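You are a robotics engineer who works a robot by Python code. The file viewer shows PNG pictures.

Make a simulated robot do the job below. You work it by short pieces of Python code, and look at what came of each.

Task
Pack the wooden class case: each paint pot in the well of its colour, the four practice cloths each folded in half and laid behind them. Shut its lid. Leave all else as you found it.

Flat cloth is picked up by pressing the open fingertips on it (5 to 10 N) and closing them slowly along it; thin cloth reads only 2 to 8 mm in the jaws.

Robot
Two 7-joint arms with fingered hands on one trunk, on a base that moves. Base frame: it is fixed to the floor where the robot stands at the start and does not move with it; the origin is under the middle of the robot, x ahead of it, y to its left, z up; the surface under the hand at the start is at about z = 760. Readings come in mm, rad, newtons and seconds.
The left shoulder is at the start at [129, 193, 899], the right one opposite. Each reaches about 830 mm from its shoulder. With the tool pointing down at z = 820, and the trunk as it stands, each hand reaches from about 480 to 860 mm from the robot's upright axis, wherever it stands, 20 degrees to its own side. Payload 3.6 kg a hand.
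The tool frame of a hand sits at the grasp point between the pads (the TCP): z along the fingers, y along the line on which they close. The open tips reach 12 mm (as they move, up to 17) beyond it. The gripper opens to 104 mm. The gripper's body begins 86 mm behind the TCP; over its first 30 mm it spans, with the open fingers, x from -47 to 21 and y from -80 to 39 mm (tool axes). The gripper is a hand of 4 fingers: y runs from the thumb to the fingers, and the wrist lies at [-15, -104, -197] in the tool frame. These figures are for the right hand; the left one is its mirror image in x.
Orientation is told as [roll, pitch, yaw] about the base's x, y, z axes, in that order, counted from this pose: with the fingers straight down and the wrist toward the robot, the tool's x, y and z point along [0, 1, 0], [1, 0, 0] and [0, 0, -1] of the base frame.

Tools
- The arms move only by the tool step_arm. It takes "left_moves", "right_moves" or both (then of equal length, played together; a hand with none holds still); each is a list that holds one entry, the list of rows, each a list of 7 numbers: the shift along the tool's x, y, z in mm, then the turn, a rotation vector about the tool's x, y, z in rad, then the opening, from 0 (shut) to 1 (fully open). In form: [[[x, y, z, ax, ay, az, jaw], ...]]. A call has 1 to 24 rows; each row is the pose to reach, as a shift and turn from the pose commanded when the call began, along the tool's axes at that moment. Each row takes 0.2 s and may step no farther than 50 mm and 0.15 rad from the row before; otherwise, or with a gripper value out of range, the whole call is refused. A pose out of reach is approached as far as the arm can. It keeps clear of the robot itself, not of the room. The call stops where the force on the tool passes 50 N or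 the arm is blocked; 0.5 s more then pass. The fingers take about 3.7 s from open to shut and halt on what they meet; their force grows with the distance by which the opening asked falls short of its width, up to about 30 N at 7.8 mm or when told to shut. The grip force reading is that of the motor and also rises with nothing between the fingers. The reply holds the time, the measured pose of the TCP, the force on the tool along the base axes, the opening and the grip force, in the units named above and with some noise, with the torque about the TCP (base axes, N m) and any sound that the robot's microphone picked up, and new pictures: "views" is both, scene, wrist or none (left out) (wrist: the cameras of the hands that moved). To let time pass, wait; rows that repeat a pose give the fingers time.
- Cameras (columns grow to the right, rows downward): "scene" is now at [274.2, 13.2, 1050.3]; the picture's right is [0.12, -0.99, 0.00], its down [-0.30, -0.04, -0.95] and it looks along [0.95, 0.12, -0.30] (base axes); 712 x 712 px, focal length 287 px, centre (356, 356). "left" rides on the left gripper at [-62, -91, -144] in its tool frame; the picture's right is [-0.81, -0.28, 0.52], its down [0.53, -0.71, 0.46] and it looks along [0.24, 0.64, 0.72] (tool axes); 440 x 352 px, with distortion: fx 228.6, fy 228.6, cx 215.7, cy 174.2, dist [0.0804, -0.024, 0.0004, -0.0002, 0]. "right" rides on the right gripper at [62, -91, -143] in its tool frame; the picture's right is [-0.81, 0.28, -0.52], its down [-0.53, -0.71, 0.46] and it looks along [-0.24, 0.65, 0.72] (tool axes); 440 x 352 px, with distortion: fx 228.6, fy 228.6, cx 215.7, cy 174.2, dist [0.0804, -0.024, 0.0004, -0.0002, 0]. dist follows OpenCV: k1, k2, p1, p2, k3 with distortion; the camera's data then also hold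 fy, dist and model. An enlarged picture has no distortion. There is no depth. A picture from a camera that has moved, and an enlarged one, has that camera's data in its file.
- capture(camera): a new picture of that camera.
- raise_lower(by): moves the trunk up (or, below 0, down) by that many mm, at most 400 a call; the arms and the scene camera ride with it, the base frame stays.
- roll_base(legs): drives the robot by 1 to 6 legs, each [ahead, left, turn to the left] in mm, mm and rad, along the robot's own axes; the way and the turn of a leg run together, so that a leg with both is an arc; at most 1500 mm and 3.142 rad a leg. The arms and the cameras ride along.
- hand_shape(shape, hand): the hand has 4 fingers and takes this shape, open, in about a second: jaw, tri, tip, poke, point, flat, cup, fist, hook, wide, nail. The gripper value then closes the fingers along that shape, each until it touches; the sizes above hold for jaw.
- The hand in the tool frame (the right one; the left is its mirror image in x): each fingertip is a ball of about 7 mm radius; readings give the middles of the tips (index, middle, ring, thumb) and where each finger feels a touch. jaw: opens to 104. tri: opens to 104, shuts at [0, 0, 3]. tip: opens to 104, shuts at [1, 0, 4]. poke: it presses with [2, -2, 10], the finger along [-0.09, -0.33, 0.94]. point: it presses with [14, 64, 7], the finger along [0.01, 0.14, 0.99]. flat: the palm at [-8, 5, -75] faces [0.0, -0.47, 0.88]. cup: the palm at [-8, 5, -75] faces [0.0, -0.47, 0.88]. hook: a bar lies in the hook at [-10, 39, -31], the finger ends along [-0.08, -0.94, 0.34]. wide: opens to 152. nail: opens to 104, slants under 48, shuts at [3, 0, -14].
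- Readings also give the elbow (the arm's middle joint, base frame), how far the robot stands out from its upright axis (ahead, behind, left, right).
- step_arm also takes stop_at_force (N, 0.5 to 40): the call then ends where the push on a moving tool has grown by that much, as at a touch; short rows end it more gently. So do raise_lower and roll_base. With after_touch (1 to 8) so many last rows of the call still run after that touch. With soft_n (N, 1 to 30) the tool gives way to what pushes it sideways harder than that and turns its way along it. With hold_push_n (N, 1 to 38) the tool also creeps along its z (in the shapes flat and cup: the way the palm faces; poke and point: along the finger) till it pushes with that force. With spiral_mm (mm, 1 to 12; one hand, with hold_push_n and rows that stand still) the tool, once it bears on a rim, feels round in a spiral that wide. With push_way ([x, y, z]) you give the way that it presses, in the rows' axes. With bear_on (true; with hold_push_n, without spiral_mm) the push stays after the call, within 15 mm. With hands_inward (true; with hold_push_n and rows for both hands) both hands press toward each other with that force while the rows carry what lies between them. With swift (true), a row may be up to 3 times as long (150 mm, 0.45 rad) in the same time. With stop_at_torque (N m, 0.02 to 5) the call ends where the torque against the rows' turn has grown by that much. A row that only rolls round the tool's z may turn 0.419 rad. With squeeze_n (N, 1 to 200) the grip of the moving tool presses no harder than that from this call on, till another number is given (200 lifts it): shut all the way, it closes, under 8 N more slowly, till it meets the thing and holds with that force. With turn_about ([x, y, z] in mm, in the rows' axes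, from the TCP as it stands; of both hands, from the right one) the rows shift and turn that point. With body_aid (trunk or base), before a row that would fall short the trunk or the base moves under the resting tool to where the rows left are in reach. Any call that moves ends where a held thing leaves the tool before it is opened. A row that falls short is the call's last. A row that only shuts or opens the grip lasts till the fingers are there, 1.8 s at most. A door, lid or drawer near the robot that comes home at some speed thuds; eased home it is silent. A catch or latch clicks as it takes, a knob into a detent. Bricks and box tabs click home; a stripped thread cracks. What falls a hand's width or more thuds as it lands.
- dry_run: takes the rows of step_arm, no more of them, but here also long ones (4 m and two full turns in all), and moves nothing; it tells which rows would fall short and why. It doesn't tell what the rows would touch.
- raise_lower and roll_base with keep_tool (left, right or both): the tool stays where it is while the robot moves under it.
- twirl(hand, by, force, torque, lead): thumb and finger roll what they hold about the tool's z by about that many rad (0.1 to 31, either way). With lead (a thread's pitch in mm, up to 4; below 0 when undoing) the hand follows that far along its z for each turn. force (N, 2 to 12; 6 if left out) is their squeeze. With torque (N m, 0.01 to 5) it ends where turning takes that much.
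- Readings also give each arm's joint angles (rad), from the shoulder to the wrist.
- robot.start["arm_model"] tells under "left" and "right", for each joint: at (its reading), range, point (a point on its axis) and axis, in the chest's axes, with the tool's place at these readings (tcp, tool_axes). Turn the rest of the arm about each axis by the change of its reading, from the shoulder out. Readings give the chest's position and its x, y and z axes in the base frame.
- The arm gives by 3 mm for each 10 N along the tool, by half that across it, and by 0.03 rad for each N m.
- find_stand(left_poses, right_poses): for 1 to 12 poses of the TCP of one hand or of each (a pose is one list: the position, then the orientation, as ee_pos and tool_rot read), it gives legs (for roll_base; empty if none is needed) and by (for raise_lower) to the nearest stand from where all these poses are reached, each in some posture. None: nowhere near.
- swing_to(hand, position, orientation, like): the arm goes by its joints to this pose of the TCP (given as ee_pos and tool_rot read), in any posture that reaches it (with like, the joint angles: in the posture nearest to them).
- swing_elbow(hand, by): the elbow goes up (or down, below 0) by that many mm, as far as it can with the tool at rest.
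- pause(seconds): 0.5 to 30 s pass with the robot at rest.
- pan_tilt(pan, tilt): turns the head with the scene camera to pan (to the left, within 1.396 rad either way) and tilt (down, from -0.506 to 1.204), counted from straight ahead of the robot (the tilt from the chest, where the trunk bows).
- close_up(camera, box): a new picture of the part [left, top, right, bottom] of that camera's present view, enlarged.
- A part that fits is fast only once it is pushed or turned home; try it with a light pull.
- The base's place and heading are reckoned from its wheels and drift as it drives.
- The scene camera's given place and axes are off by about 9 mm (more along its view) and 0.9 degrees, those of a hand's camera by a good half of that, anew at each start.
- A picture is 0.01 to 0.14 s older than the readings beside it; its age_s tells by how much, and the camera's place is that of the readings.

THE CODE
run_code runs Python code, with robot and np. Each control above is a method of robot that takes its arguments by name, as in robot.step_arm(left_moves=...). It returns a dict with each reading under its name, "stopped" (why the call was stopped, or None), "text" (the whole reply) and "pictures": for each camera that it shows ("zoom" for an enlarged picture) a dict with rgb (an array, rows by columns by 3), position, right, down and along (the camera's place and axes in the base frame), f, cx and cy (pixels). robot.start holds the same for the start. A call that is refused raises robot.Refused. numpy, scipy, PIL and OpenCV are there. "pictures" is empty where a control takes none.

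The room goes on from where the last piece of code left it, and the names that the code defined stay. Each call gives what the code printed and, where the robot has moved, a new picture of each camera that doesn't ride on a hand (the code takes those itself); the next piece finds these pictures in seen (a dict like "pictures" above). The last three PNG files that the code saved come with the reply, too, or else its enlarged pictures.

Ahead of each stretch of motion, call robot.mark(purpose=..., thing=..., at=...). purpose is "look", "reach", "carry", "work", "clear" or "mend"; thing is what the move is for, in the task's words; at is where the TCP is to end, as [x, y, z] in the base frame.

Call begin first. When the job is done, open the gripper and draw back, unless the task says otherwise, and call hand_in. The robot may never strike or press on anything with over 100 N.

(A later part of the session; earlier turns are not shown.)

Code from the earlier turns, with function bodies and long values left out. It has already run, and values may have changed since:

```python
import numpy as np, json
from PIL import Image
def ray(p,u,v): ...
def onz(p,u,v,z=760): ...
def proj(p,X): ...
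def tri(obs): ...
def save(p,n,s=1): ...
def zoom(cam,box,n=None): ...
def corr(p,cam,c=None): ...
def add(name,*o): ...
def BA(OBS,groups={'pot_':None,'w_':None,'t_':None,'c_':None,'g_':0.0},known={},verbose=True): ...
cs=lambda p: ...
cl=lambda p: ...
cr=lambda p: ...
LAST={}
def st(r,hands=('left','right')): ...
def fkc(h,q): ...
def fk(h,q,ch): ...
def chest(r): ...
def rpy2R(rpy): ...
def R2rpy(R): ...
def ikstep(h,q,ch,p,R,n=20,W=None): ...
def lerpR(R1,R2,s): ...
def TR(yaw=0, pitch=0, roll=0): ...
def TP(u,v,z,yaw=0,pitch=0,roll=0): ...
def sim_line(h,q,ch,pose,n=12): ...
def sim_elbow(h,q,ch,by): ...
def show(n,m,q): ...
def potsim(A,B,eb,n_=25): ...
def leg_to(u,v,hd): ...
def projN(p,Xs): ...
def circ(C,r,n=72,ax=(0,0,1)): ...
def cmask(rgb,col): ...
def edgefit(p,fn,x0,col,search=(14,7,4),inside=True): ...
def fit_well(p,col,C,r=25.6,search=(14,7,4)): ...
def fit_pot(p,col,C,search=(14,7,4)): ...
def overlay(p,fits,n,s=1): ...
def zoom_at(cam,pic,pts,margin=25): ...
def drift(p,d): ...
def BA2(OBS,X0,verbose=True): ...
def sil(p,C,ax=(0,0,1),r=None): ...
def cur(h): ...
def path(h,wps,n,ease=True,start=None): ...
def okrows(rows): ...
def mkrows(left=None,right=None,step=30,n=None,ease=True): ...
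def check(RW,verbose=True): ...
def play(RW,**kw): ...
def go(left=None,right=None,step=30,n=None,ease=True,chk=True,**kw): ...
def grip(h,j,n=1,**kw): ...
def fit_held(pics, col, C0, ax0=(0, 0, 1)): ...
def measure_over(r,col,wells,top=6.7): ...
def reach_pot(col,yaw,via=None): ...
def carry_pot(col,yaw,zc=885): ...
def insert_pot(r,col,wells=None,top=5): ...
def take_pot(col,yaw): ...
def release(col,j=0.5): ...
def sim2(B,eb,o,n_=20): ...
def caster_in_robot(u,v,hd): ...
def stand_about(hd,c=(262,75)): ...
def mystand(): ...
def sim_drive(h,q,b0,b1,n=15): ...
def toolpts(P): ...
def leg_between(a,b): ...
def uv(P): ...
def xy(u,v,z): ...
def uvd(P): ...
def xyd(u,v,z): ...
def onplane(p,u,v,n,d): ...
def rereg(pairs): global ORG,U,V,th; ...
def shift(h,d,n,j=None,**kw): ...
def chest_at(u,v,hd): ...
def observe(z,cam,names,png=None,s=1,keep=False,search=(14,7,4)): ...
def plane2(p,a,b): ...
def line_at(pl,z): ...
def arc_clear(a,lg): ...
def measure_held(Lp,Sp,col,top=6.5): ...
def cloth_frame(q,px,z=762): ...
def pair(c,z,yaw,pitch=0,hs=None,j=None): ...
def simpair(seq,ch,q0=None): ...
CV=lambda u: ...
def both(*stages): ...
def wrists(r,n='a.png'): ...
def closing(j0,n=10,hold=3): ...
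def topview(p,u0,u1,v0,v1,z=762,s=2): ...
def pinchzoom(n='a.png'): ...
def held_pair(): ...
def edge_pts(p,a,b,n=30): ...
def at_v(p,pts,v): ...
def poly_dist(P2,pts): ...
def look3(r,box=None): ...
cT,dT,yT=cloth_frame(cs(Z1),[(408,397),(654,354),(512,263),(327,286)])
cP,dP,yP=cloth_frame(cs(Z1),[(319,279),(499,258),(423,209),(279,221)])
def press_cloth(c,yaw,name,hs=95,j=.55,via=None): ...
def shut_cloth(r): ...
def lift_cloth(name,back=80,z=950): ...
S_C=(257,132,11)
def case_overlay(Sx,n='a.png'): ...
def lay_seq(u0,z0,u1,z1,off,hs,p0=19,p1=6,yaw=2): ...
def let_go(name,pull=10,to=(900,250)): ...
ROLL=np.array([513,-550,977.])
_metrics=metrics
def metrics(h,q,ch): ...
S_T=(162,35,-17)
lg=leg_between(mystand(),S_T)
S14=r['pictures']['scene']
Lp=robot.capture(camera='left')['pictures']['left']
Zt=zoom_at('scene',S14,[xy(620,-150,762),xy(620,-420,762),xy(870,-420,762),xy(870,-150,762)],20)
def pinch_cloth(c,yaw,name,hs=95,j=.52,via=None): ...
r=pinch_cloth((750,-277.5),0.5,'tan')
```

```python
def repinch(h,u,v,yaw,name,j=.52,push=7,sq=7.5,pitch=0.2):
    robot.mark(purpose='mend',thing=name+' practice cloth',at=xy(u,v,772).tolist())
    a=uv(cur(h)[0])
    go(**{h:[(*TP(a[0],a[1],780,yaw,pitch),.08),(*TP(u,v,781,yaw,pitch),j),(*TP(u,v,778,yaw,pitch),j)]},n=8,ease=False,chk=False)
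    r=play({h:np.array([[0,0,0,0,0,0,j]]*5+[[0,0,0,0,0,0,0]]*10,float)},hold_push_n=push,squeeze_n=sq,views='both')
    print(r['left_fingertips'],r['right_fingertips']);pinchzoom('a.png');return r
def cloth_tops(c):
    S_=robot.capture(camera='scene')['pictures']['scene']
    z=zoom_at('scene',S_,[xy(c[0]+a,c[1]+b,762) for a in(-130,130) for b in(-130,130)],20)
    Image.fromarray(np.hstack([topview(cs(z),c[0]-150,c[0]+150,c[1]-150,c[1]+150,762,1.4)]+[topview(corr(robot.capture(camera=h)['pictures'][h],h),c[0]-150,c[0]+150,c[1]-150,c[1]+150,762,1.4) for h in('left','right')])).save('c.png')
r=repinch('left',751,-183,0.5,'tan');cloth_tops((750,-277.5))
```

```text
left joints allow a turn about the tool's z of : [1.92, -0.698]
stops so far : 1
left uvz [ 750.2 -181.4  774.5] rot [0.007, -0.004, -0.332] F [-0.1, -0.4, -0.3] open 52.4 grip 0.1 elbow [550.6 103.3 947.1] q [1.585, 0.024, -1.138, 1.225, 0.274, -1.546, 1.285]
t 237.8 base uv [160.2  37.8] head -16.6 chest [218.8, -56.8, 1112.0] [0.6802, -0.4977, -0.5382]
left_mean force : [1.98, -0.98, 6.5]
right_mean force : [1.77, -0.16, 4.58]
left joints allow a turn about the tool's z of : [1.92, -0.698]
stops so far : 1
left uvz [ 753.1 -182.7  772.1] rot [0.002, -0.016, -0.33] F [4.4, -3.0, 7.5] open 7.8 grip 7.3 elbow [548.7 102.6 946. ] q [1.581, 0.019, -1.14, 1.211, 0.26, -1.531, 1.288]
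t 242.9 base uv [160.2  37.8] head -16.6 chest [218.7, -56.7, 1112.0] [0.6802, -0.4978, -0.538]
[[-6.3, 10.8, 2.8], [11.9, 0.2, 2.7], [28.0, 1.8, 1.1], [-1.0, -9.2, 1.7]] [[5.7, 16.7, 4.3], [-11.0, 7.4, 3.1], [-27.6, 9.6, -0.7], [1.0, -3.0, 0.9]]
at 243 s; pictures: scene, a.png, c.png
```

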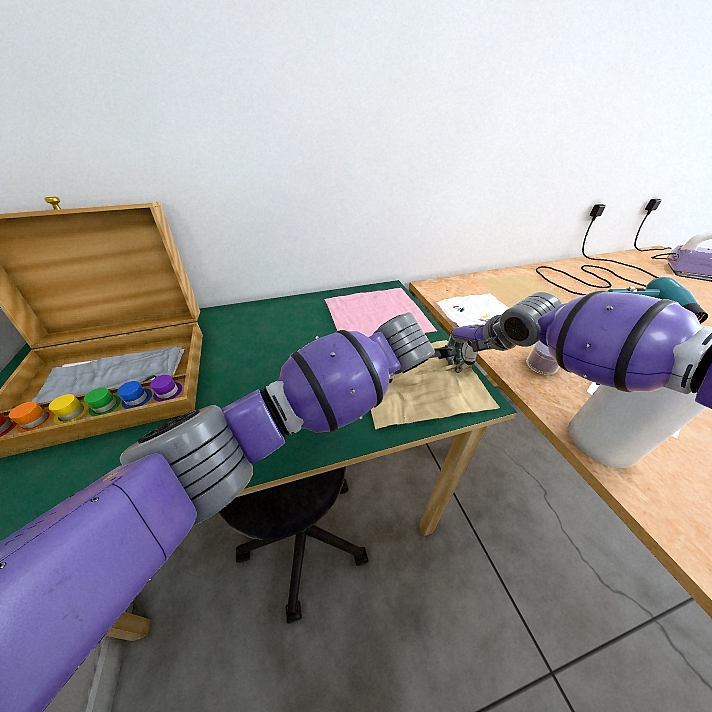

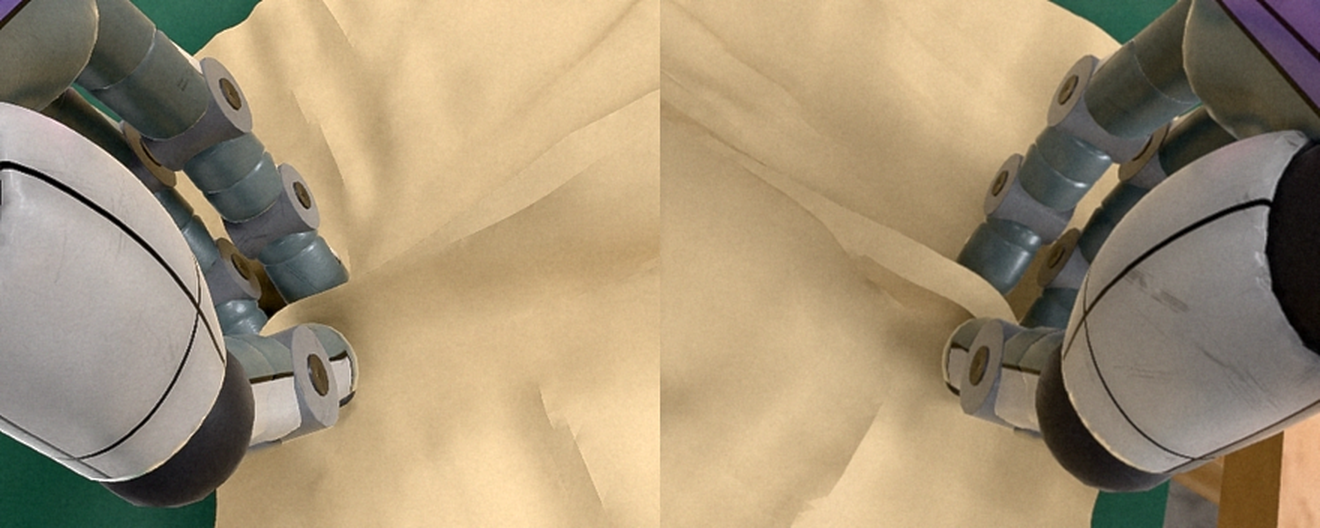

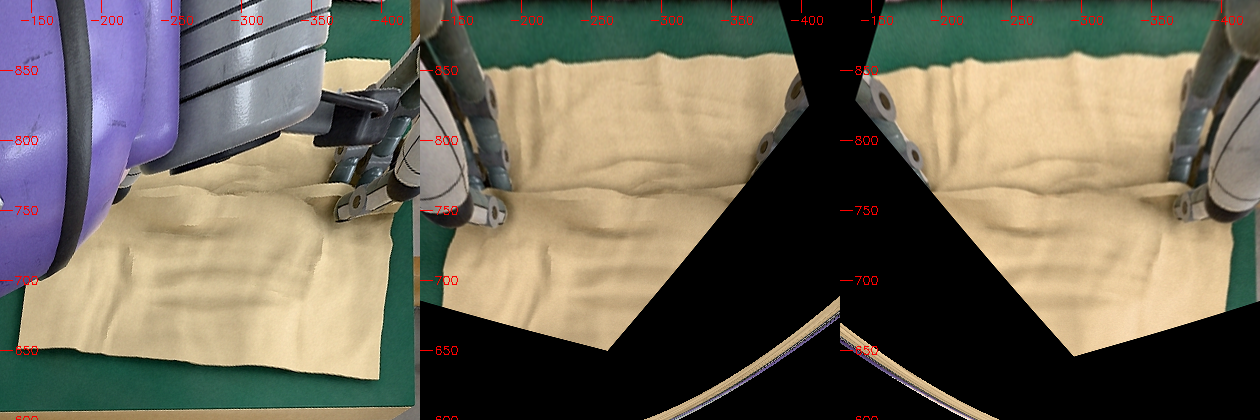

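```python
import inspect
print([j['range'] for j in robot.start['arm_model']['left']['joints']] if 'joints' in robot.start['arm_model']['left'] else robot.start['arm_model']['left'])
print(mystand(),held_pair())
```

```text
{'at': [2.72882, 1.1952, -1.11788, 1.897, 1.55998, -1.81375, 0.68068], 'range': [[-1.15192, 2.96706], [-0.40143, 2.56563], [-2.56563, 2.56563], [0.03491, 2.51327], [-2.86234, 2.86234], [-2.00713, 2.00713], [-3.00197, 3.00197]], 'point': [[20.0, 124.6, 0.0], [20.0, 192.6, 0.0], [33.8, 279.7, 31.5], [64.0, 473.2, 132.3], [57.4, 439.6, 222.7], [36.0, 320.0, 376.3], [90.2, 319.9, 366.9]], 'axis': [[0.0, -1.0, 0.0], [-0.916, 0.0, 0.4011], [-0.1472, -0.9303, -0.3361], [0.987, -0.1606, 0.0123], [0.1091, 0.6106, -0.7844], [-0.1078, -0.7772, -0.62], [-0.9854, 0.0009, 0.1703]], 'slides': [False, False, False, False, False, False, False], 'tcp': [247.2, 304.8, 304.0], 'tool_axes': [[0.0008, 1.0, -0.0002], [0.729, -0.0004, 0.6845], [0.6845, -0.0007, -0.729]]}
(np.float64(160.2218992009014), np.float64(37.82724550757635), np.float64(-16.550060437627252)) (array([ 752.3, -277.3,  771.7]), np.float64(94.5605097278986))
at 243 s; pictures: none, as the robot has not moved
```

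```python
c,hs=held_pair()
ch=chest(LAST)
for back in (0,20,40):
    print('back',back)
    Q=simpair([('a',pair(c,800,0,0,hs-1.5)),('b',pair(c-[back*.08,0,0],865,0,5,hs-2)),('c',pair(c-[back*.4,0,0],920,0,10,hs-2)),('d',pair(c-[back,0,0],965,0,13,hs-2))],ch)
    chC=chest_at(*S_C)
    for h in Q:
        p,R,_,_=fk(h,Q[h],chC);print(h,uv(p).round(),metrics(h,Q[h],chC))
lg=leg_between(mystand(),S_C);print(lg,arc_clear(mystand(),lg))
```

```text
back 0
left
a            wall   377 tab    76 lim 0.42@2 err 0.0 elbow [555. 102. 957.] [1.62, 0.02, -1.11, 1.25, 0.3, -1.58, 1.25]
b            wall   377 tab    85 lim 0.30@6 err 0.0 elbow [566. 103. 979.] [1.7, 0.03, -1.1, 1.37, 0.29, -1.71, 1.26]
c            wall   377 tab   104 lim 0.22@6 err 0.0 elbow [ 574.  101. 1001.] [1.77, 0.03, -1.09, 1.44, 0.27, -1.79, 1.25]
d            wall   377 tab   124 lim 0.16@6 err 0.0 elbow [ 580.   96. 1023.] [1.84, 0.03, -1.07, 1.47, 0.27, -1.85, 1.23]
right
a            wall    33 tab   109 lim 0.84@3 err 0.0 elbow [ 369. -420. 1067.] [2.02, 0.73, -1.71, 1.24, 1.34, -0.71, 0.35]
b            wall    42 tab   140 lim 0.85@3 err 0.0 elbow [ 349. -436. 1092.] [2.11, 0.82, -1.69, 1.39, 1.3, -0.74, 0.42]
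c            wall    63 tab   195 lim 0.79@1 err 0.0 elbow [ 332. -446. 1109.] [2.18, 0.88, -1.65, 1.49, 1.27, -0.76, 0.46]
d            wall    87 tab   236 lim 0.72@1 err 0.0 elbow [ 324. -449. 1122.] [2.24, 0.91, -1.62, 1.52, 1.28, -0.79, 0.47]
left [884. 208. 965.] (np.float64(192.90768820182222), np.float64(143.33712692232223), np.float64(0.16179451560658986), 6, array([ 601.3,  377.1, 1023.3]))
right [970.  44. 965.] (np.float64(262.5984488319512), np.float64(242.60856223607016), np.float64(0.7240616389948182), 1, array([ 627.5, -224.7, 1122.6]))
back 20
left
a            wall   377 tab    76 lim 0.42@2 err 0.0 elbow [555. 102. 957.] [1.62, 0.02, -1.11, 1.25, 0.3, -1.58, 1.25]
b            wall   377 tab    85 lim 0.30@6 err 0.0 elbow [566. 103. 979.] [1.69, 0.03, -1.1, 1.37, 0.29, -1.71, 1.26]
c            wall   377 tab   103 lim 0.19@6 err 0.0 elbow [574. 101. 999.] [1.76, 0.03, -1.09, 1.47, 0.26, -1.81, 1.26]
d            wall   377 tab   122 lim 0.10@6 err 0.0 elbow [ 578.   96. 1018.] [1.83, 0.02, -1.08, 1.54, 0.26, -1.91, 1.26]
right
a            wall    33 tab   109 lim 0.84@3 err 0.0 elbow [ 369. -420. 1067.] [2.02, 0.73, -1.71, 1.24, 1.34, -0.71, 0.35]
b            wall    42 tab   140 lim 0.85@3 err 0.0 elbow [ 347. -437. 1092.] [2.11, 0.83, -1.69, 1.4, 1.29, -0.74, 0.42]
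c            wall    63 tab   195 lim 0.78@1 err 0.0 elbow [ 325. -449. 1109.] [2.18, 0.91, -1.65, 1.52, 1.25, -0.76, 0.48]
d            wall    87 tab   238 lim 0.72@1 err 0.0 elbow [ 306. -457. 1122.] [2.25, 0.97, -1.62, 1.62, 1.26, -0.8, 0.5]
left [867. 199. 965.] (np.float64(194.26841119296114), np.float64(138.8137529382866), np.float64(0.10146145383886207), 6, array([ 600.2,  375.7, 1018.8]))
right [952.  35. 965.] (np.float64(245.79832016882722), np.float64(242.18674462463514), np.float64(0.7182326493353988), 1, array([ 615.4, -240.4, 1122.2]))
back 40
left
a            wall   377 tab    76 lim 0.42@2 err 0.0 elbow [555. 102. 957.] [1.62, 0.02, -1.11, 1.25, 0.3, -1.58, 1.25]
b            wall   377 tab    85 lim 0.29@6 err 0.0 elbow [566. 103. 978.] [1.69, 0.04, -1.1, 1.38, 0.29, -1.72, 1.26]
c            wall   377 tab   103 lim 0.17@6 err 0.0 elbow [573. 101. 997.] [1.76, 0.03, -1.1, 1.5, 0.26, -1.84, 1.27]
d            wall   377 tab   120 lim 0.04@6 err 0.0 elbow [ 576.   94. 1014.] [1.81, 0.01, -1.09, 1.6, 0.26, -1.96, 1.28]
right
a            wall    33 tab   109 lim 0.84@3 err 0.0 elbow [ 369. -420. 1067.] [2.02, 0.73, -1.71, 1.24, 1.34, -0.71, 0.35]
b            wall    42 tab   140 lim 0.85@3 err 0.0 elbow [ 346. -438. 1092.] [2.11, 0.83, -1.69, 1.41, 1.29, -0.74, 0.43]
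c            wall    63 tab   195 lim 0.78@1 err 0.0 elbow [ 318. -453. 1109.] [2.19, 0.93, -1.66, 1.56, 1.24, -0.77, 0.5]
d            wall    87 tab   238 lim 0.71@1 err 0.0 elbow [ 288. -465. 1121.] [2.25, 1.03, -1.62, 1.7, 1.23, -0.81, 0.53]
left [849. 189. 965.] (np.float64(196.86871423354205), np.float64(134.66094369564098), np.float64(0.04223905959061236), 6, array([ 599.4,  373.1, 1014.7]))
right [935.  25. 965.] (np.float64(229.91916860688553), np.float64(241.44188118995817), np.float64(0.7131292163190426), 1, array([ 602.7, -254.9, 1121.4]))
[92.99861290542435, 99.70553359305751, 0.48083926376002545] [[325.0, 134.0], [317.0, 83.0], [304.0, 33.0], [286.0, -15.0], [264.0, -61.0]]
at 243 s; pictures: none, as the robot has not moved
```

```python
r=lift_cloth('tan',back=0,z=968)
save(r['pictures']['scene'],'b.png')
```

```text
[ 752.3 -277.3  771.7] 94.5605097278986
left[16]     wall   377 tab    78 lim 0.16@6 err 0.1 elbow [ 580.   96. 1025.] [1.85, 0.02, -1.07, 1.47, 0.27, -1.85, 1.23]
right[16]    wall    35 tab   115 lim 0.72@1 err 0.1 elbow [ 324. -449. 1124.] [2.25, 0.91, -1.62, 1.52, 1.29, -0.8, 0.46]
dry: ['every row is in reach']
left joints allow a turn about the tool's z of : [2.269, -1.047]
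right joints allow a turn about the tool's z of : [2.094, -1.222]
stops so far : 1
left uvz [ 752.5 -184.   963.5] rot [0.007, -0.215, -0.351] F [0.0, -0.5, -0.5] open 0.4 grip 14.1 elbow [ 580.4   96.9 1023. ] q [1.84, 0.028, -1.068, 1.466, 0.281, -1.843, 1.22]
right uvz [ 752.7 -369.8  965.8] rot [-0.005, -0.222, -0.342] F [0.4, -0.2, -0.1] open 6.8 grip 14.2 elbow [ 325.9 -449.1 1122. ] q [2.239, 0.904, -1.613, 1.522, 1.278, -0.803, 0.466]
t 246.9 base uv [160.2  37.8] head -16.6 chest [218.9, -57.1, 1112.5] [0.6803, -0.4977, -0.538]
[[-4.3, 9.0, 2.8], [11.9, -0.8, 3.7], [27.6, -0.9, 1.3], [-1.7, -7.4, 0.8]] [[5.5, 14.6, 3.3], [-10.9, 6.0, 2.3], [-26.6, 8.3, -0.5], [1.8, 1.9, -0.2]]
at 247 s; pictures: scene, a.png, b.png
```

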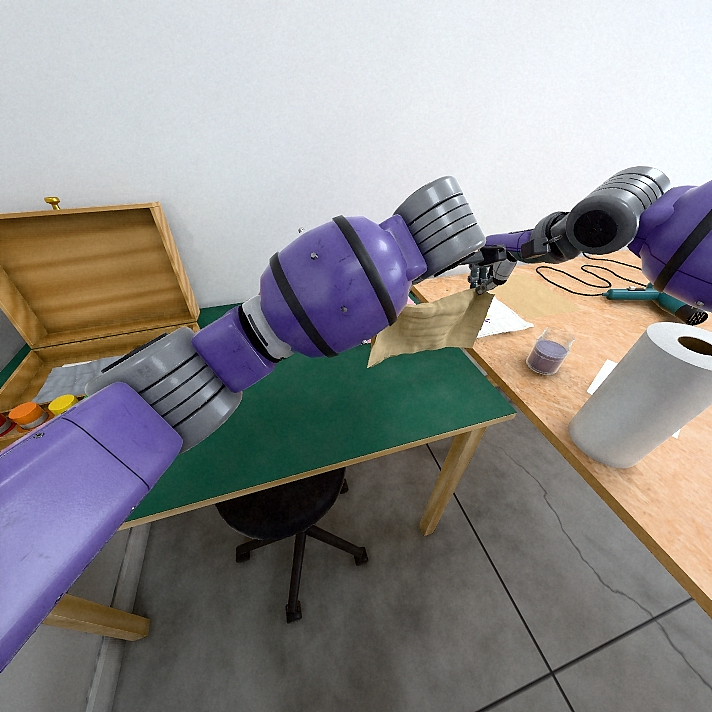

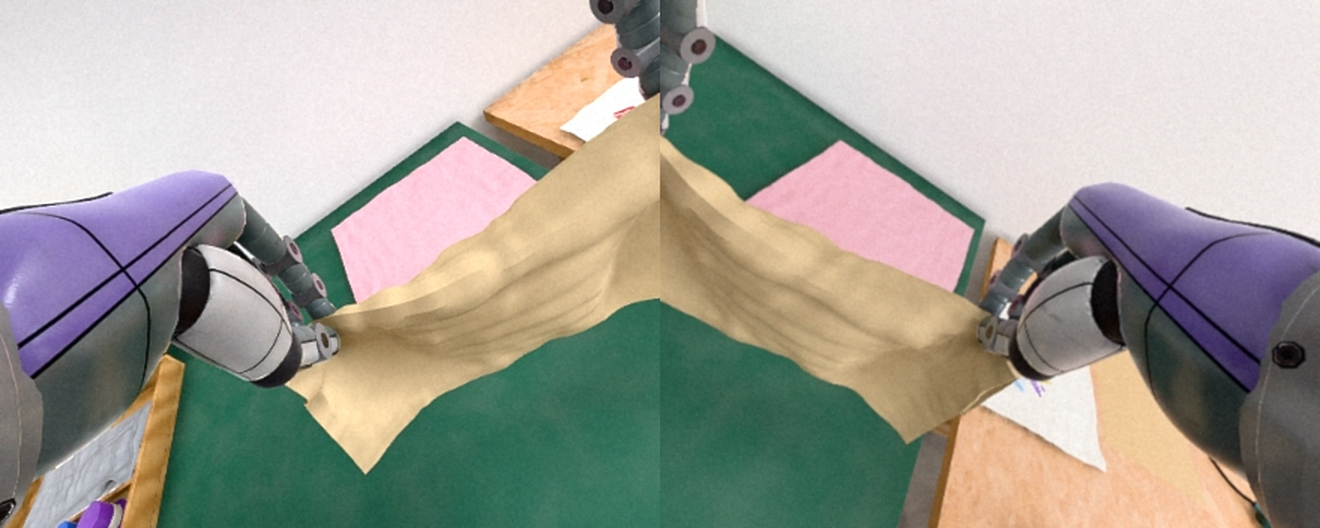

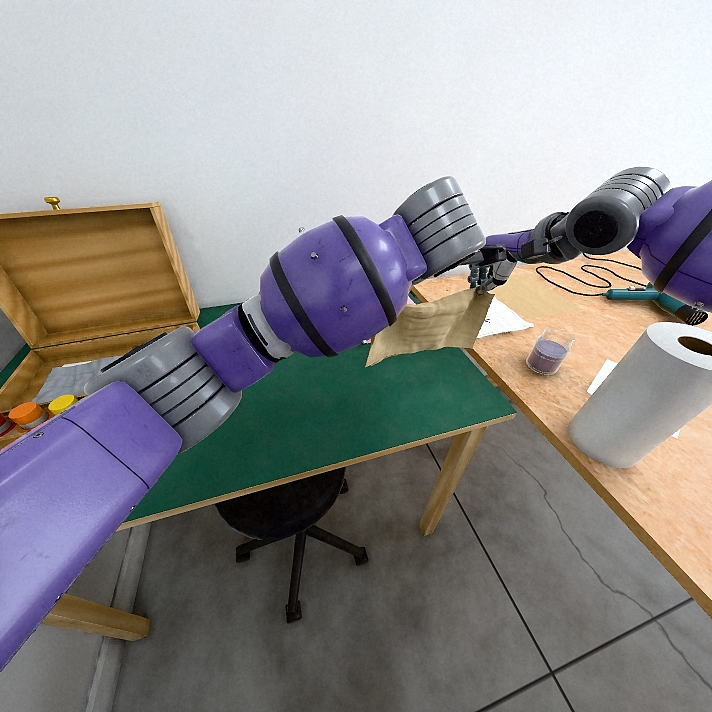

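```python
PKL,PKR=r['pictures']['left'],r['pictures']['right']
Image.fromarray(np.hstack([topview(corr(r['pictures'][h],h),860,1180,-440,-120,762,1.8) for h in('left','right')])).save('c.png')
lg=leg_between(mystand(),S_C);print(lg,arc_clear(mystand(),lg))
robot.mark(purpose='carry',thing='tan practice cloth',at=xy(884,208,965).tolist())
r=robot.roll_base(legs=[lg]);st(r);print(r['stopped'])
z=case_overlay(r['pictures']['scene'],'a.png')
wrists({'pictures':{h:robot.capture(camera=h)['pictures'][h] for h in('left','right')}},'b.png')
```

```text
[92.99861290542435, 99.70553359305751, 0.48083926376002545] [[325.0, 134.0], [317.0, 83.0], [304.0, 33.0], [286.0, -15.0], [264.0, -61.0]]
stops so far : 1
left uvz [885.3 209.3 962.9] rot [0.007, -0.213, 0.129] F [0.4, -0.4, -0.5] open 0.4 grip 14.0 elbow [ 602.2  378.6 1023. ] q [1.84, 0.026, -1.068, 1.464, 0.279, -1.843, 1.22]
right uvz [971.2  45.4 965.3] rot [-0.005, -0.22, 0.138] F [0.4, 0.2, 0.0] open 6.4 grip 14.0 elbow [ 629.3 -222.1 1122. ] q [2.239, 0.904, -1.614, 1.522, 1.278, -0.803, 0.466]
t 249.3 base uv [258.4 128.6] head 11.0 chest [354.0, 29.2, 1112.4] [0.8332, -0.1272, -0.5382]
None
FL [ 50. 439.]
FR [629.8 516.4]
BR [658.8 241.3]
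BL [226.8 198.6]
at 251 s; pictures: scene, c.png, a.png, b.png
```

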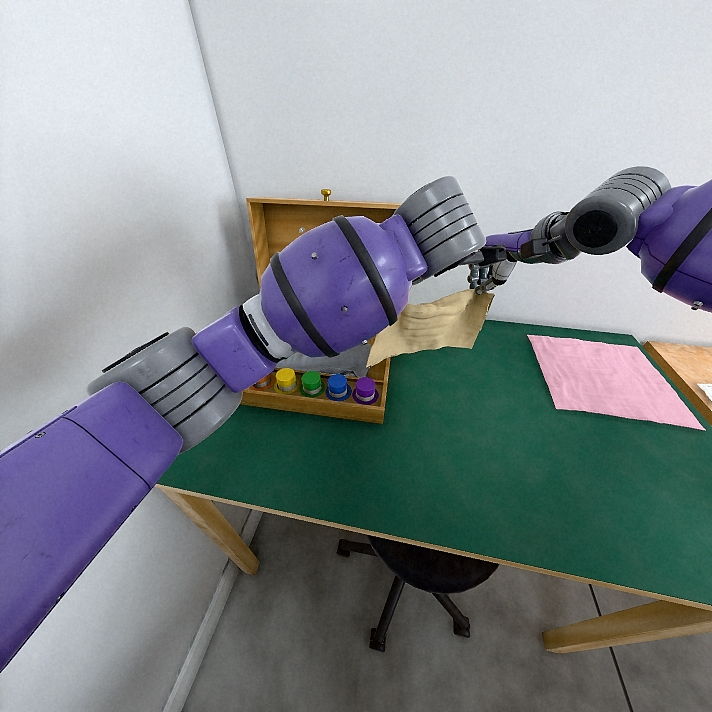

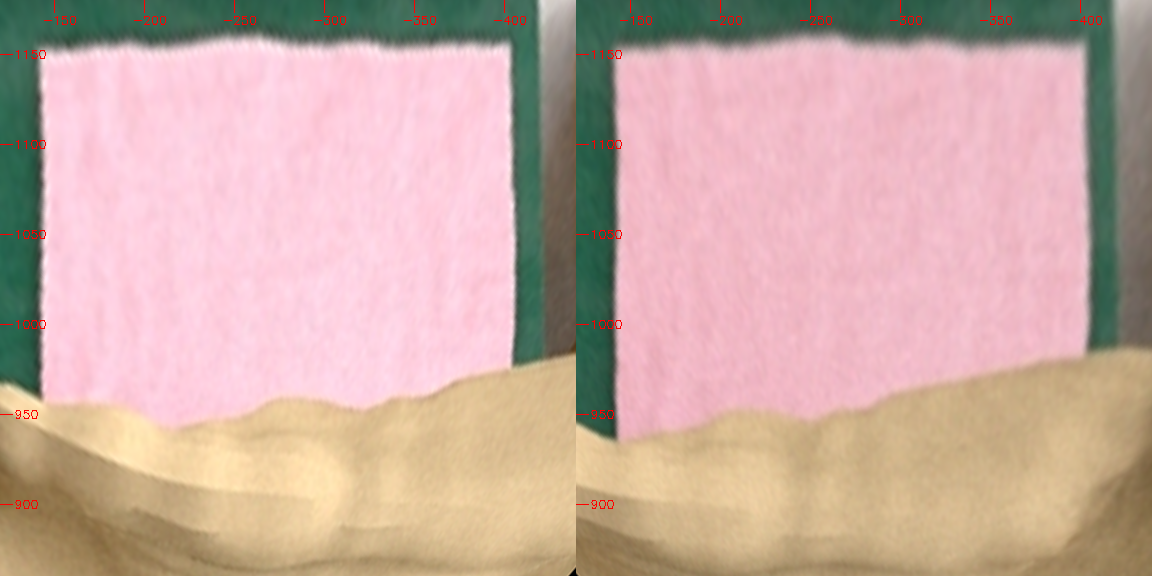

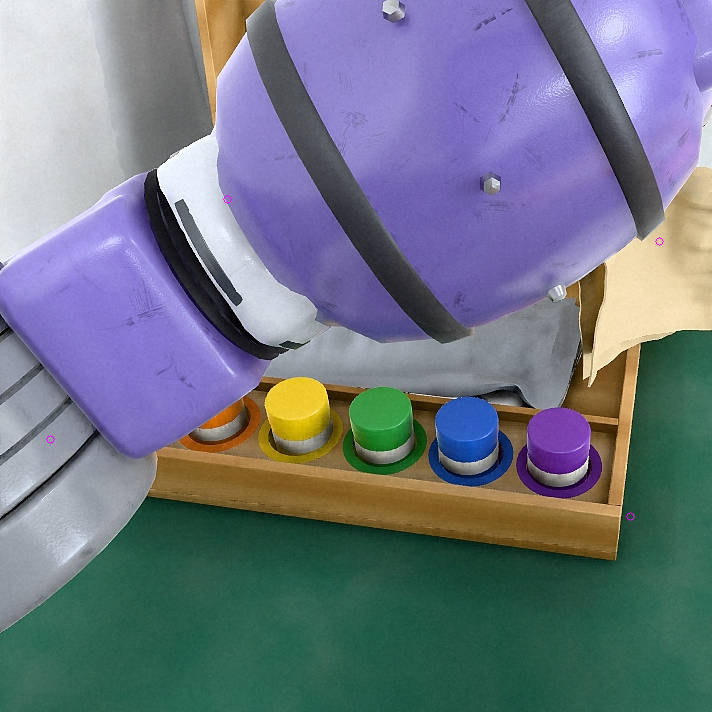

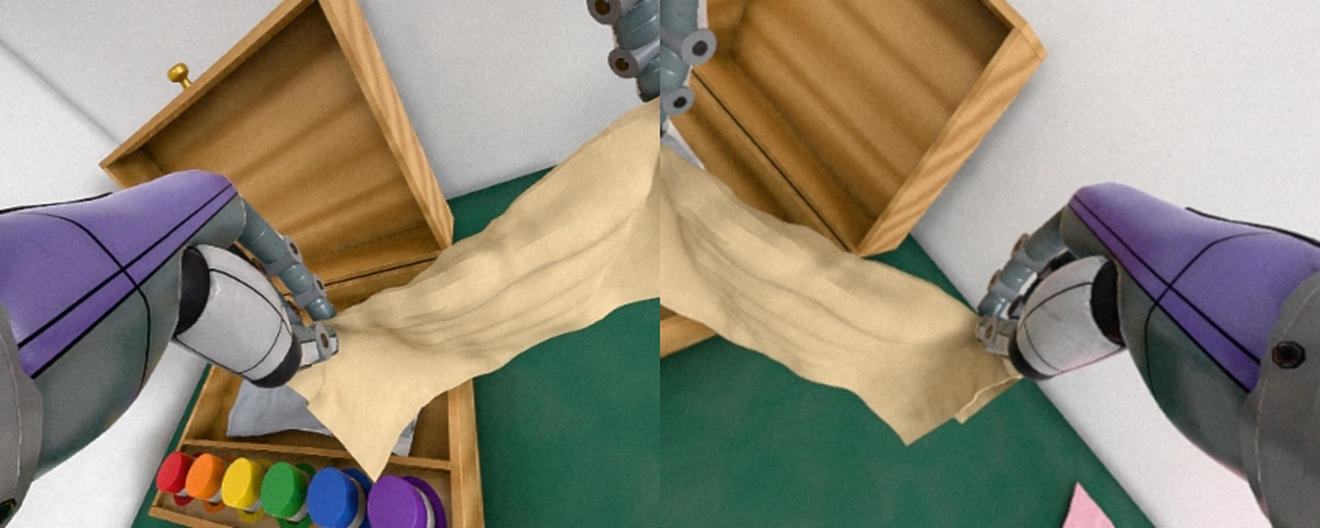

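```python
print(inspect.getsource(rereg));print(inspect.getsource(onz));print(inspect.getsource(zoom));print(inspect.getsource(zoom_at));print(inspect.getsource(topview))
Sx=r['pictures']['scene']
print(uv(onz(cs(z),(621,508),799)),uv(onz(cs(z),(617,559),760)))
zl=zoom('left',[80,250,340,352+0]) if False else None
Lp=robot.capture(camera='left')['pictures']['left'];Rp=robot.capture(camera='right')['pictures']['right']
Image.fromarray(np.hstack([topview(cs(z),760,1080,160,560,799,1.6),topview(cl(Lp),760,1080,160,560,799,1.6)])).save('c.png')
zp=zoom_at('scene',Sx,[xy(1020+a,-275+b,762) for a in(-140,140) for b in(-140,140)],10)
Image.fromarray(topview(cs(zp),860,1180,-440,-120,762,1.8)).save('a.png')
```

```text
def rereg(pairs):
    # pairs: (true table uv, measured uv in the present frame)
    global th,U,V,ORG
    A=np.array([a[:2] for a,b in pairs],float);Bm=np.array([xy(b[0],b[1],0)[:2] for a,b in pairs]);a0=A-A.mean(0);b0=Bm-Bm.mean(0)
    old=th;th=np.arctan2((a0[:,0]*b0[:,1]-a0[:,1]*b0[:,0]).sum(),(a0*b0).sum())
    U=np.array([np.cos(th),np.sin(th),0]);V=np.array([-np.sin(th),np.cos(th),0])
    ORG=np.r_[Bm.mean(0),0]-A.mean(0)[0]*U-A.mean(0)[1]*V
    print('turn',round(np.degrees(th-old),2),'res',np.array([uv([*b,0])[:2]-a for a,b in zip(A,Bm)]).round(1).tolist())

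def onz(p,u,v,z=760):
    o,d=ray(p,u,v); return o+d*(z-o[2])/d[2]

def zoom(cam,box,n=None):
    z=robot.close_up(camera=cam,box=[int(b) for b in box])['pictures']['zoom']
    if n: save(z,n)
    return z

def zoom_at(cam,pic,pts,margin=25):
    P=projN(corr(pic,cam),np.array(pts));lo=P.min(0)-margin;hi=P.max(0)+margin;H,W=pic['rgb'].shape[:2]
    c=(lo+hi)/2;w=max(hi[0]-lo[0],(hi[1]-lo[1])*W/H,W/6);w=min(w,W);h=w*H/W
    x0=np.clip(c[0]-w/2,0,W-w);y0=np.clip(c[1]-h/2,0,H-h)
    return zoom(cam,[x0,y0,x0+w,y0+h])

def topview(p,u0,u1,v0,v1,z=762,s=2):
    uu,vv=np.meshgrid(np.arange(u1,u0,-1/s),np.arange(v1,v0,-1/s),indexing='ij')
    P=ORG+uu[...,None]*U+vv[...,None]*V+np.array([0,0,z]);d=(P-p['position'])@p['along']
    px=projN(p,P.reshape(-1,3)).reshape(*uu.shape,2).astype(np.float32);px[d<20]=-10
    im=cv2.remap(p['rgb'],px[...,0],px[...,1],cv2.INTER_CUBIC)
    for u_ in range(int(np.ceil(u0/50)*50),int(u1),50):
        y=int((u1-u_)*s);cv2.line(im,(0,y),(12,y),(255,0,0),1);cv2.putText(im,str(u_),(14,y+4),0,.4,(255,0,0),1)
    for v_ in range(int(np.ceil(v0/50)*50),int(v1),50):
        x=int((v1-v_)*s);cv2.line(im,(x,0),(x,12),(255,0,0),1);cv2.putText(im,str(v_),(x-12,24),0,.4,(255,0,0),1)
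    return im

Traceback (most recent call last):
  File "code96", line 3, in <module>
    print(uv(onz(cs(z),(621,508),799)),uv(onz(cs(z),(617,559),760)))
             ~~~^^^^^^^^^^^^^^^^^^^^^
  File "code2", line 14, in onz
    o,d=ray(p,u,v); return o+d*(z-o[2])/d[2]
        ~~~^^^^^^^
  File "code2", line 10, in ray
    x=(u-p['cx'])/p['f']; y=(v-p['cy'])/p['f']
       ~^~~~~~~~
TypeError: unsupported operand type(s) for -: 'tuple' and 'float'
at 251 s; pictures: none, as the robot has not moved
```

```python
print(uv(onz(cs(z),621,508,799)),uv(onz(cs(z),617,559,760)))
Lp=robot.capture(camera='left')['pictures']['left'];Rp=robot.capture(camera='right')['pictures']['right']
Image.fromarray(np.hstack([topview(cs(z),760,1080,160,560,799,1.6),topview(cl(Lp),760,1080,160,560,799,1.6)])).save('c.png')
zp=zoom_at('scene',Sx,[xy(1020+a,-275+b,762) for a in(-140,140) for b in(-140,140)],10)
Image.fromarray(topview(cs(zp),860,1180,-440,-120,762,1.8)).save('a.png')
```

```text
[798.9 190.7 799. ] [792.4 189.6 760. ]
at 252 s; pictures: c.png, a.png
```

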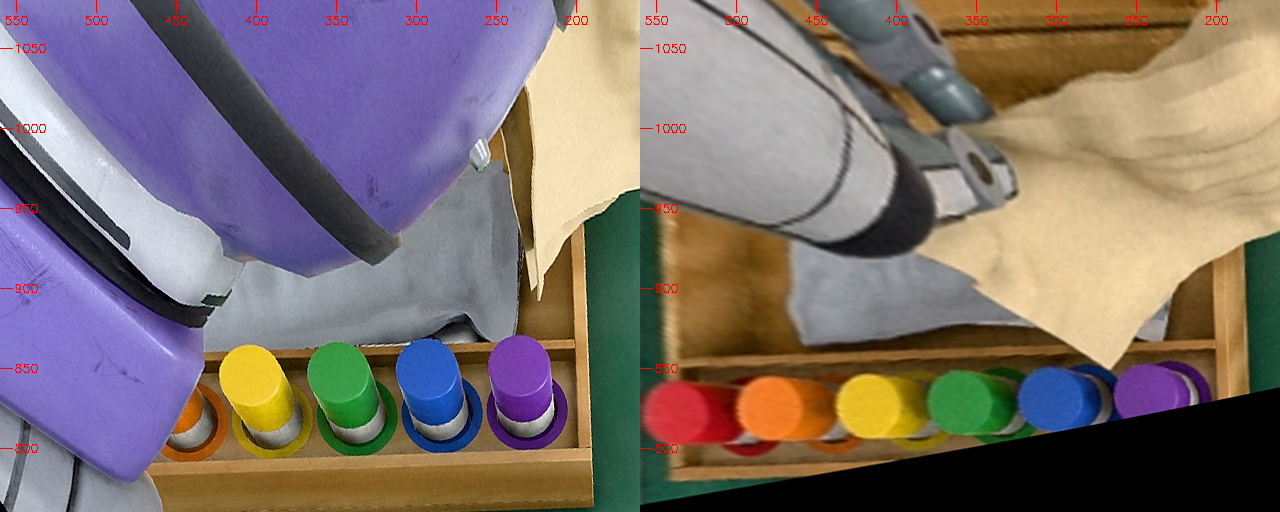

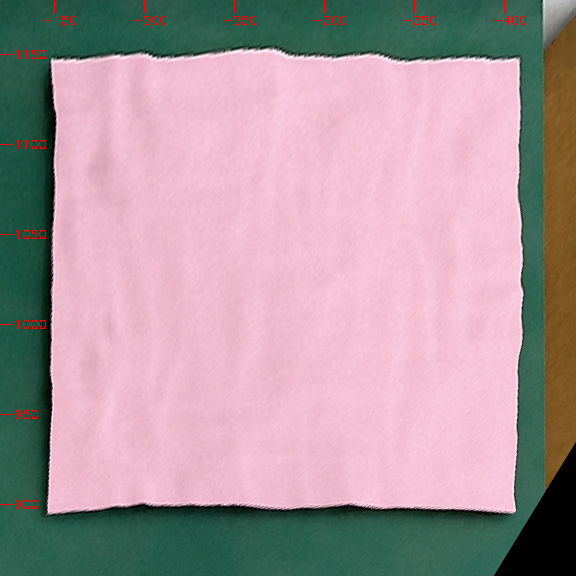

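```python
c,hs=held_pair();off=-1;print(c,hs)
seq=[('a',pair((975,322),964,5,17,hs)),('b',pair((1018,CV(1018)+off),948,2,19,hs)),('c',pair((1025,CV(1025)+off),920,2,19,hs))]+[('l%d'%i,s_) for i,s_ in enumerate(lay_seq(1025,920,914,807,off,hs))]+[('x',pair((900,CV(900)),838,2,6,hs)),('y',pair((900,250),905,0,6,110))]
Q=simpair(seq,chest(LAST))
```

```text
[928.3 127.3 964.1] 92.56038569496131
left
a            wall    60 tab   138 lim 0.19@6 err 0.0 elbow [ 553.  510. 1025.] [1.81, 0.47, -0.9, 1.3, 0.65, -1.14, 0.55]
b            wall    60 tab   151 lim 0.79@2 err 0.1 elbow [ 569.  490. 1039.] [1.87, 0.39, -0.88, 0.91, 0.79, -0.88, 0.24]
c            wall    80 tab   153 lim 0.76@2 err 0.0 elbow [ 572.  481. 1031.] [1.84, 0.36, -0.89, 0.83, 0.79, -0.81, 0.21]
l0           wall    86 tab   147 lim 0.76@2 err 0.0 elbow [ 569.  484. 1024.] [1.82, 0.37, -0.89, 0.86, 0.78, -0.81, 0.23]
l1           wall    77 tab   139 lim 0.77@2 err 0.0 elbow [ 560.  493. 1015.] [1.78, 0.41, -0.9, 0.94, 0.77, -0.84, 0.27]
l2           wall    59 tab   126 lim 0.81@2 err 0.0 elbow [542. 511. 997.] [1.7, 0.48, -0.91, 1.09, 0.75, -0.91, 0.33]
l3           wall    45 tab   119 lim 0.89@2 err 0.0 elbow [523. 525. 982.] [1.63, 0.54, -0.92, 1.21, 0.75, -0.97, 0.39]
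l4           wall    34 tab   103 lim 0.95@2 err 0.0 elbow [506. 536. 969.] [1.56, 0.6, -0.93, 1.3, 0.75, -1.01, 0.43]
x            wall    20 tab   104 lim 0.92@6 err 0.0 elbow [498. 550. 978.] [1.58, 0.65, -0.91, 1.42, 0.77, -1.09, 0.46]
y            wall    21 tab   124 lim 0.69@6 err 0.0 elbow [539. 515. 998.] [1.71, 0.5, -0.94, 1.52, 0.72, -1.32, 0.61]
right
a            wall   271 tab   243 lim 0.72@2 err 0.0 elbow [ 687.  -52. 1126.] [2.23, 0.32, -1.65, 1.3, 0.77, -1.16, 1.28]
b            wall   411 tab   226 lim 0.47@2 err 0.1 elbow [ 681.   27. 1111.] [2.18, 0.07, -1.66, 0.89, 0.75, -1.06, 1.25]
c            wall   430 tab   204 lim 0.44@2 err 0.0 elbow [ 679.   35. 1095.] [2.13, 0.04, -1.67, 0.82, 0.72, -1.0, 1.26]
l0           wall   430 tab   196 lim 0.44@2 err 0.0 elbow [ 680.   33. 1090.] [2.11, 0.05, -1.68, 0.84, 0.71, -1.01, 1.28]
l1           wall   430 tab   190 lim 0.45@2 err 0.0 elbow [ 681.   25. 1087.] [2.1, 0.08, -1.69, 0.92, 0.71, -1.04, 1.31]
l2           wall   426 tab   175 lim 0.48@2 err 0.0 elbow [ 683.   10. 1077.] [2.07, 0.12, -1.7, 1.05, 0.71, -1.11, 1.37]
l3           wall   423 tab   154 lim 0.53@2 err 0.0 elbow [ 684.   -1. 1066.] [2.04, 0.16, -1.71, 1.16, 0.72, -1.16, 1.42]
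l4           wall   420 tab   132 lim 0.56@2 err 0.0 elbow [ 683.   -8. 1054.] [2.0, 0.18, -1.72, 1.24, 0.73, -1.19, 1.47]
x            wall   419 tab   134 lim 0.58@2 err 0.0 elbow [ 686.  -17. 1070.] [2.05, 0.21, -1.7, 1.35, 0.76, -1.27, 1.48]
y            wall   341 tab   167 lim 0.63@2 err 0.1 elbow [ 670. -144. 1109.] [2.17, 0.62, -1.65, 1.73, 0.85, -1.34, 1.42]
at 252 s; pictures: none, as the robot has not moved
```

```python
robot.mark(purpose='carry',thing='tan practice cloth',at=pair((914,CV(914)+off),807,2,6,hs)['left'][0].tolist())
r=go(**both(pair((975,322),964,5,17,hs,0),pair((1018,CV(1018)+off),948,2,19,hs,0),pair((1025,CV(1025)+off),920,2,19,hs,0)),n=16,views='both')
Lp,Rp,Zh=look3(r)
```

```text
left[16]     wall    61 tab   137 lim 0.19@6 err 0.0 elbow [ 572.  480. 1030.] [1.84, 0.36, -0.88, 0.83, 0.78, -0.81, 0.21]
right[16]    wall   271 tab   204 lim 0.44@2 err 0.0 elbow [ 679.   35. 1095.] [2.13, 0.04, -1.68, 0.82, 0.72, -1.0, 1.26]
dry: ['every row is in reach']
left joints allow a turn about the tool's z of : [0.349, -1.047]
right joints allow a turn about the tool's z of : [0.349, -0.698]
stops so far : 1
left uvz [1021.7  460.8  920.4] rot [0.0, -0.333, -0.304] F [0.1, -0.4, -0.1] open 0.4 grip 13.9 elbow [ 572.   478.2 1027. ] q [1.827, 0.349, -0.846, 0.836, 0.757, -0.822, 0.204]
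right uvz [1027.8  276.1  920.3] rot [-0.002, -0.333, -0.307] F [0.4, 0.1, -0.2] open 6.4 grip 14.2 elbow [ 679.1   34.4 1092. ] q [2.115, 0.044, -1.642, 0.826, 0.693, -1.016, 1.244]
t 255.3 base uv [258.5 128.8] head 11.0 chest [353.9, 29.2, 1112.0] [0.8331, -0.1269, -0.5383]
at 256 s; pictures: scene, a.png, b.png
```

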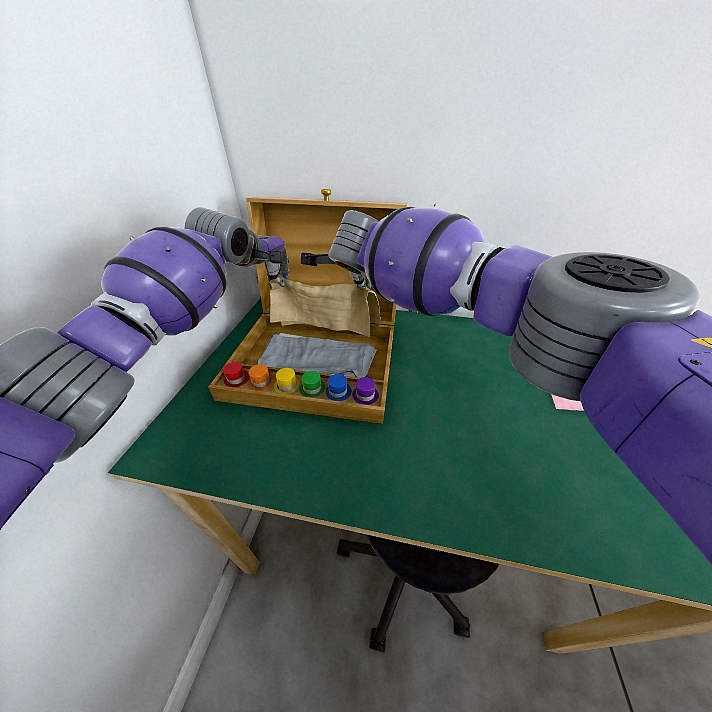

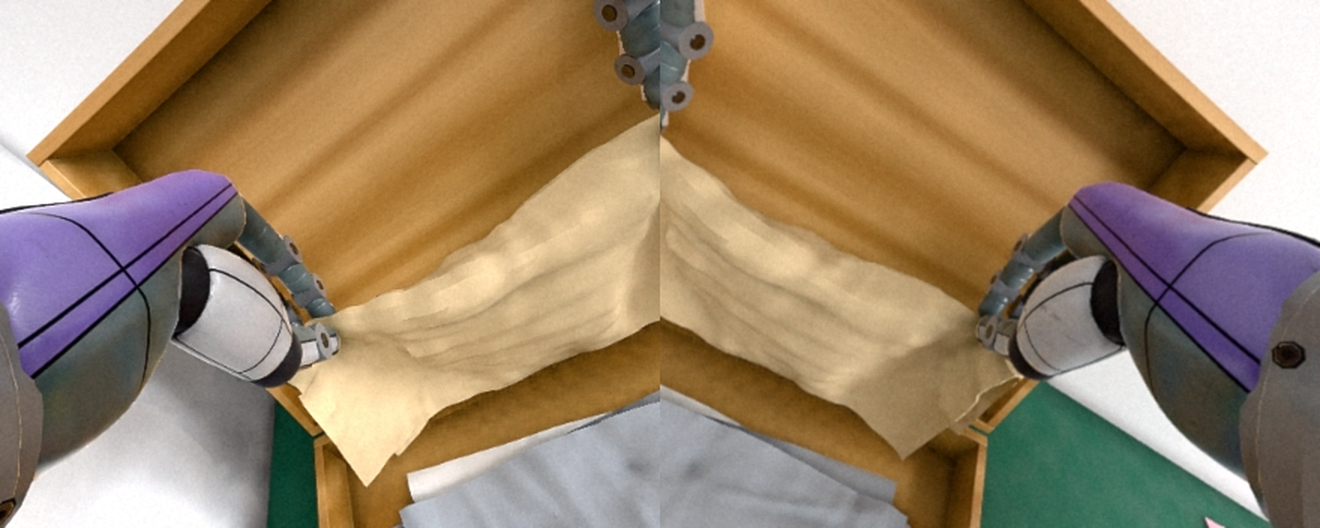

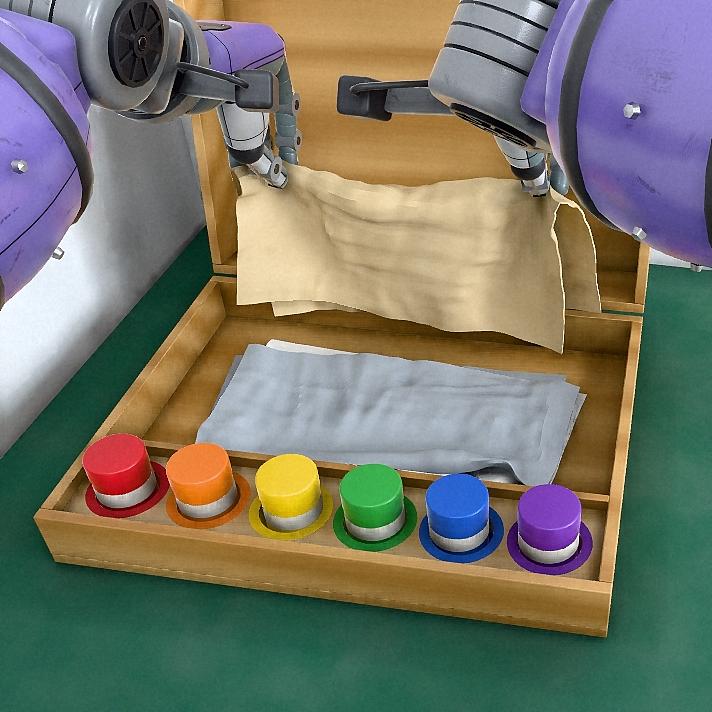

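```python
def T2(*obs):
    x=tri(*obs) if False else tri(list(obs));return x
for nm,o in dict(FL=[(cs(Zh),237,304),(cl(Lp),243.3,324)],RL=[(cs(Zh),274,315),(cl(Lp),266.7,303.3)],FR=[(cs(Zh),563,352),(cr(Rp),162,306)],RR=[(cs(Zh),601,312),(cr(Rp),196.7,283)]).items():
    try: x=tri(o)
    except Exception as e: x=tri(*o)
    print(nm,uv(x[0]) if isinstance(x,tuple) else uv(x), x[1] if isinstance(x,tuple) else '')
zr=zoom('right',[120,200,280,328],'a.png');zl=zoom('left',[180,210,340,338],'c.png')
```

```text
FL [997.3 501.5 813.1] [0.4, 0.4]
RL [1017.9  483.2  791.4] [1.3, 1.3]
FR [1028.   255.8  781.8] [0.2, 0.2]
RR [1056.1  231.4  803.3] [0.1, 0.1]
at 256 s; pictures: a.png, c.png
```

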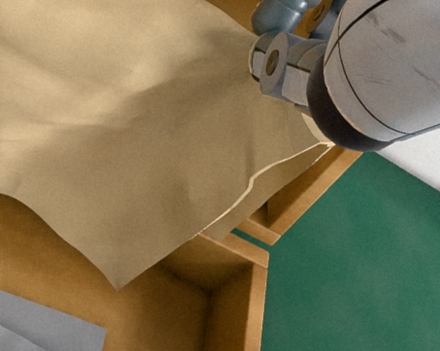

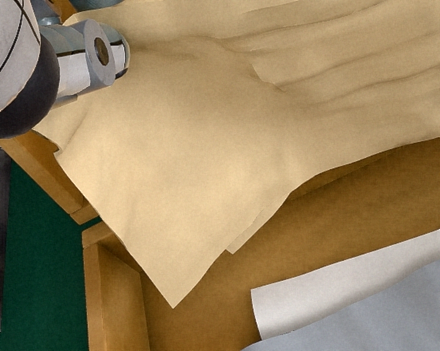

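```python
r=go(**both(pair((1014,CV(1014)+off),920,2,19,hs,0),*lay_seq(1014,918,912,807,off,hs)),n=16,views='both')
Lp,Rp,Zh=look3(r)
```

```text
left[16]     wall    36 tab   100 lim 0.78@2 err 0.1 elbow [504. 534. 963.] [1.54, 0.59, -0.88, 1.32, 0.73, -1.03, 0.41]
right[16]    wall   419 tab   132 lim 0.47@2 err 0.1 elbow [ 682.  -10. 1048.] [1.98, 0.19, -1.68, 1.25, 0.7, -1.21, 1.46]
dry: ['every row is in reach']
left joints allow a turn about the tool's z of : [1.047, -1.222]
right joints allow a turn about the tool's z of : [0.873, -1.571]
stops so far : 1
left uvz [908.7 457.7 806.7] rot [0.0, -0.1, -0.307] F [0.3, -0.6, -0.1] open 0.4 grip 14.3 elbow [504.1 534.7 965. ] q [1.546, 0.588, -0.892, 1.309, 0.738, -1.025, 0.41]
right uvz [915.6 271.8 806.5] rot [0.0, -0.105, -0.307] F [0.4, 0.2, 0.1] open 6.4 grip 14.3 elbow [ 682.9   -8.8 1051. ] q [1.991, 0.182, -1.707, 1.251, 0.717, -1.204, 1.47]
t 260.1 base uv [258.5 128.8] head 11.0 chest [354.0, 29.1, 1112.3] [0.8332, -0.1269, -0.5382]
at 260 s; pictures: scene, a.png, b.png
```

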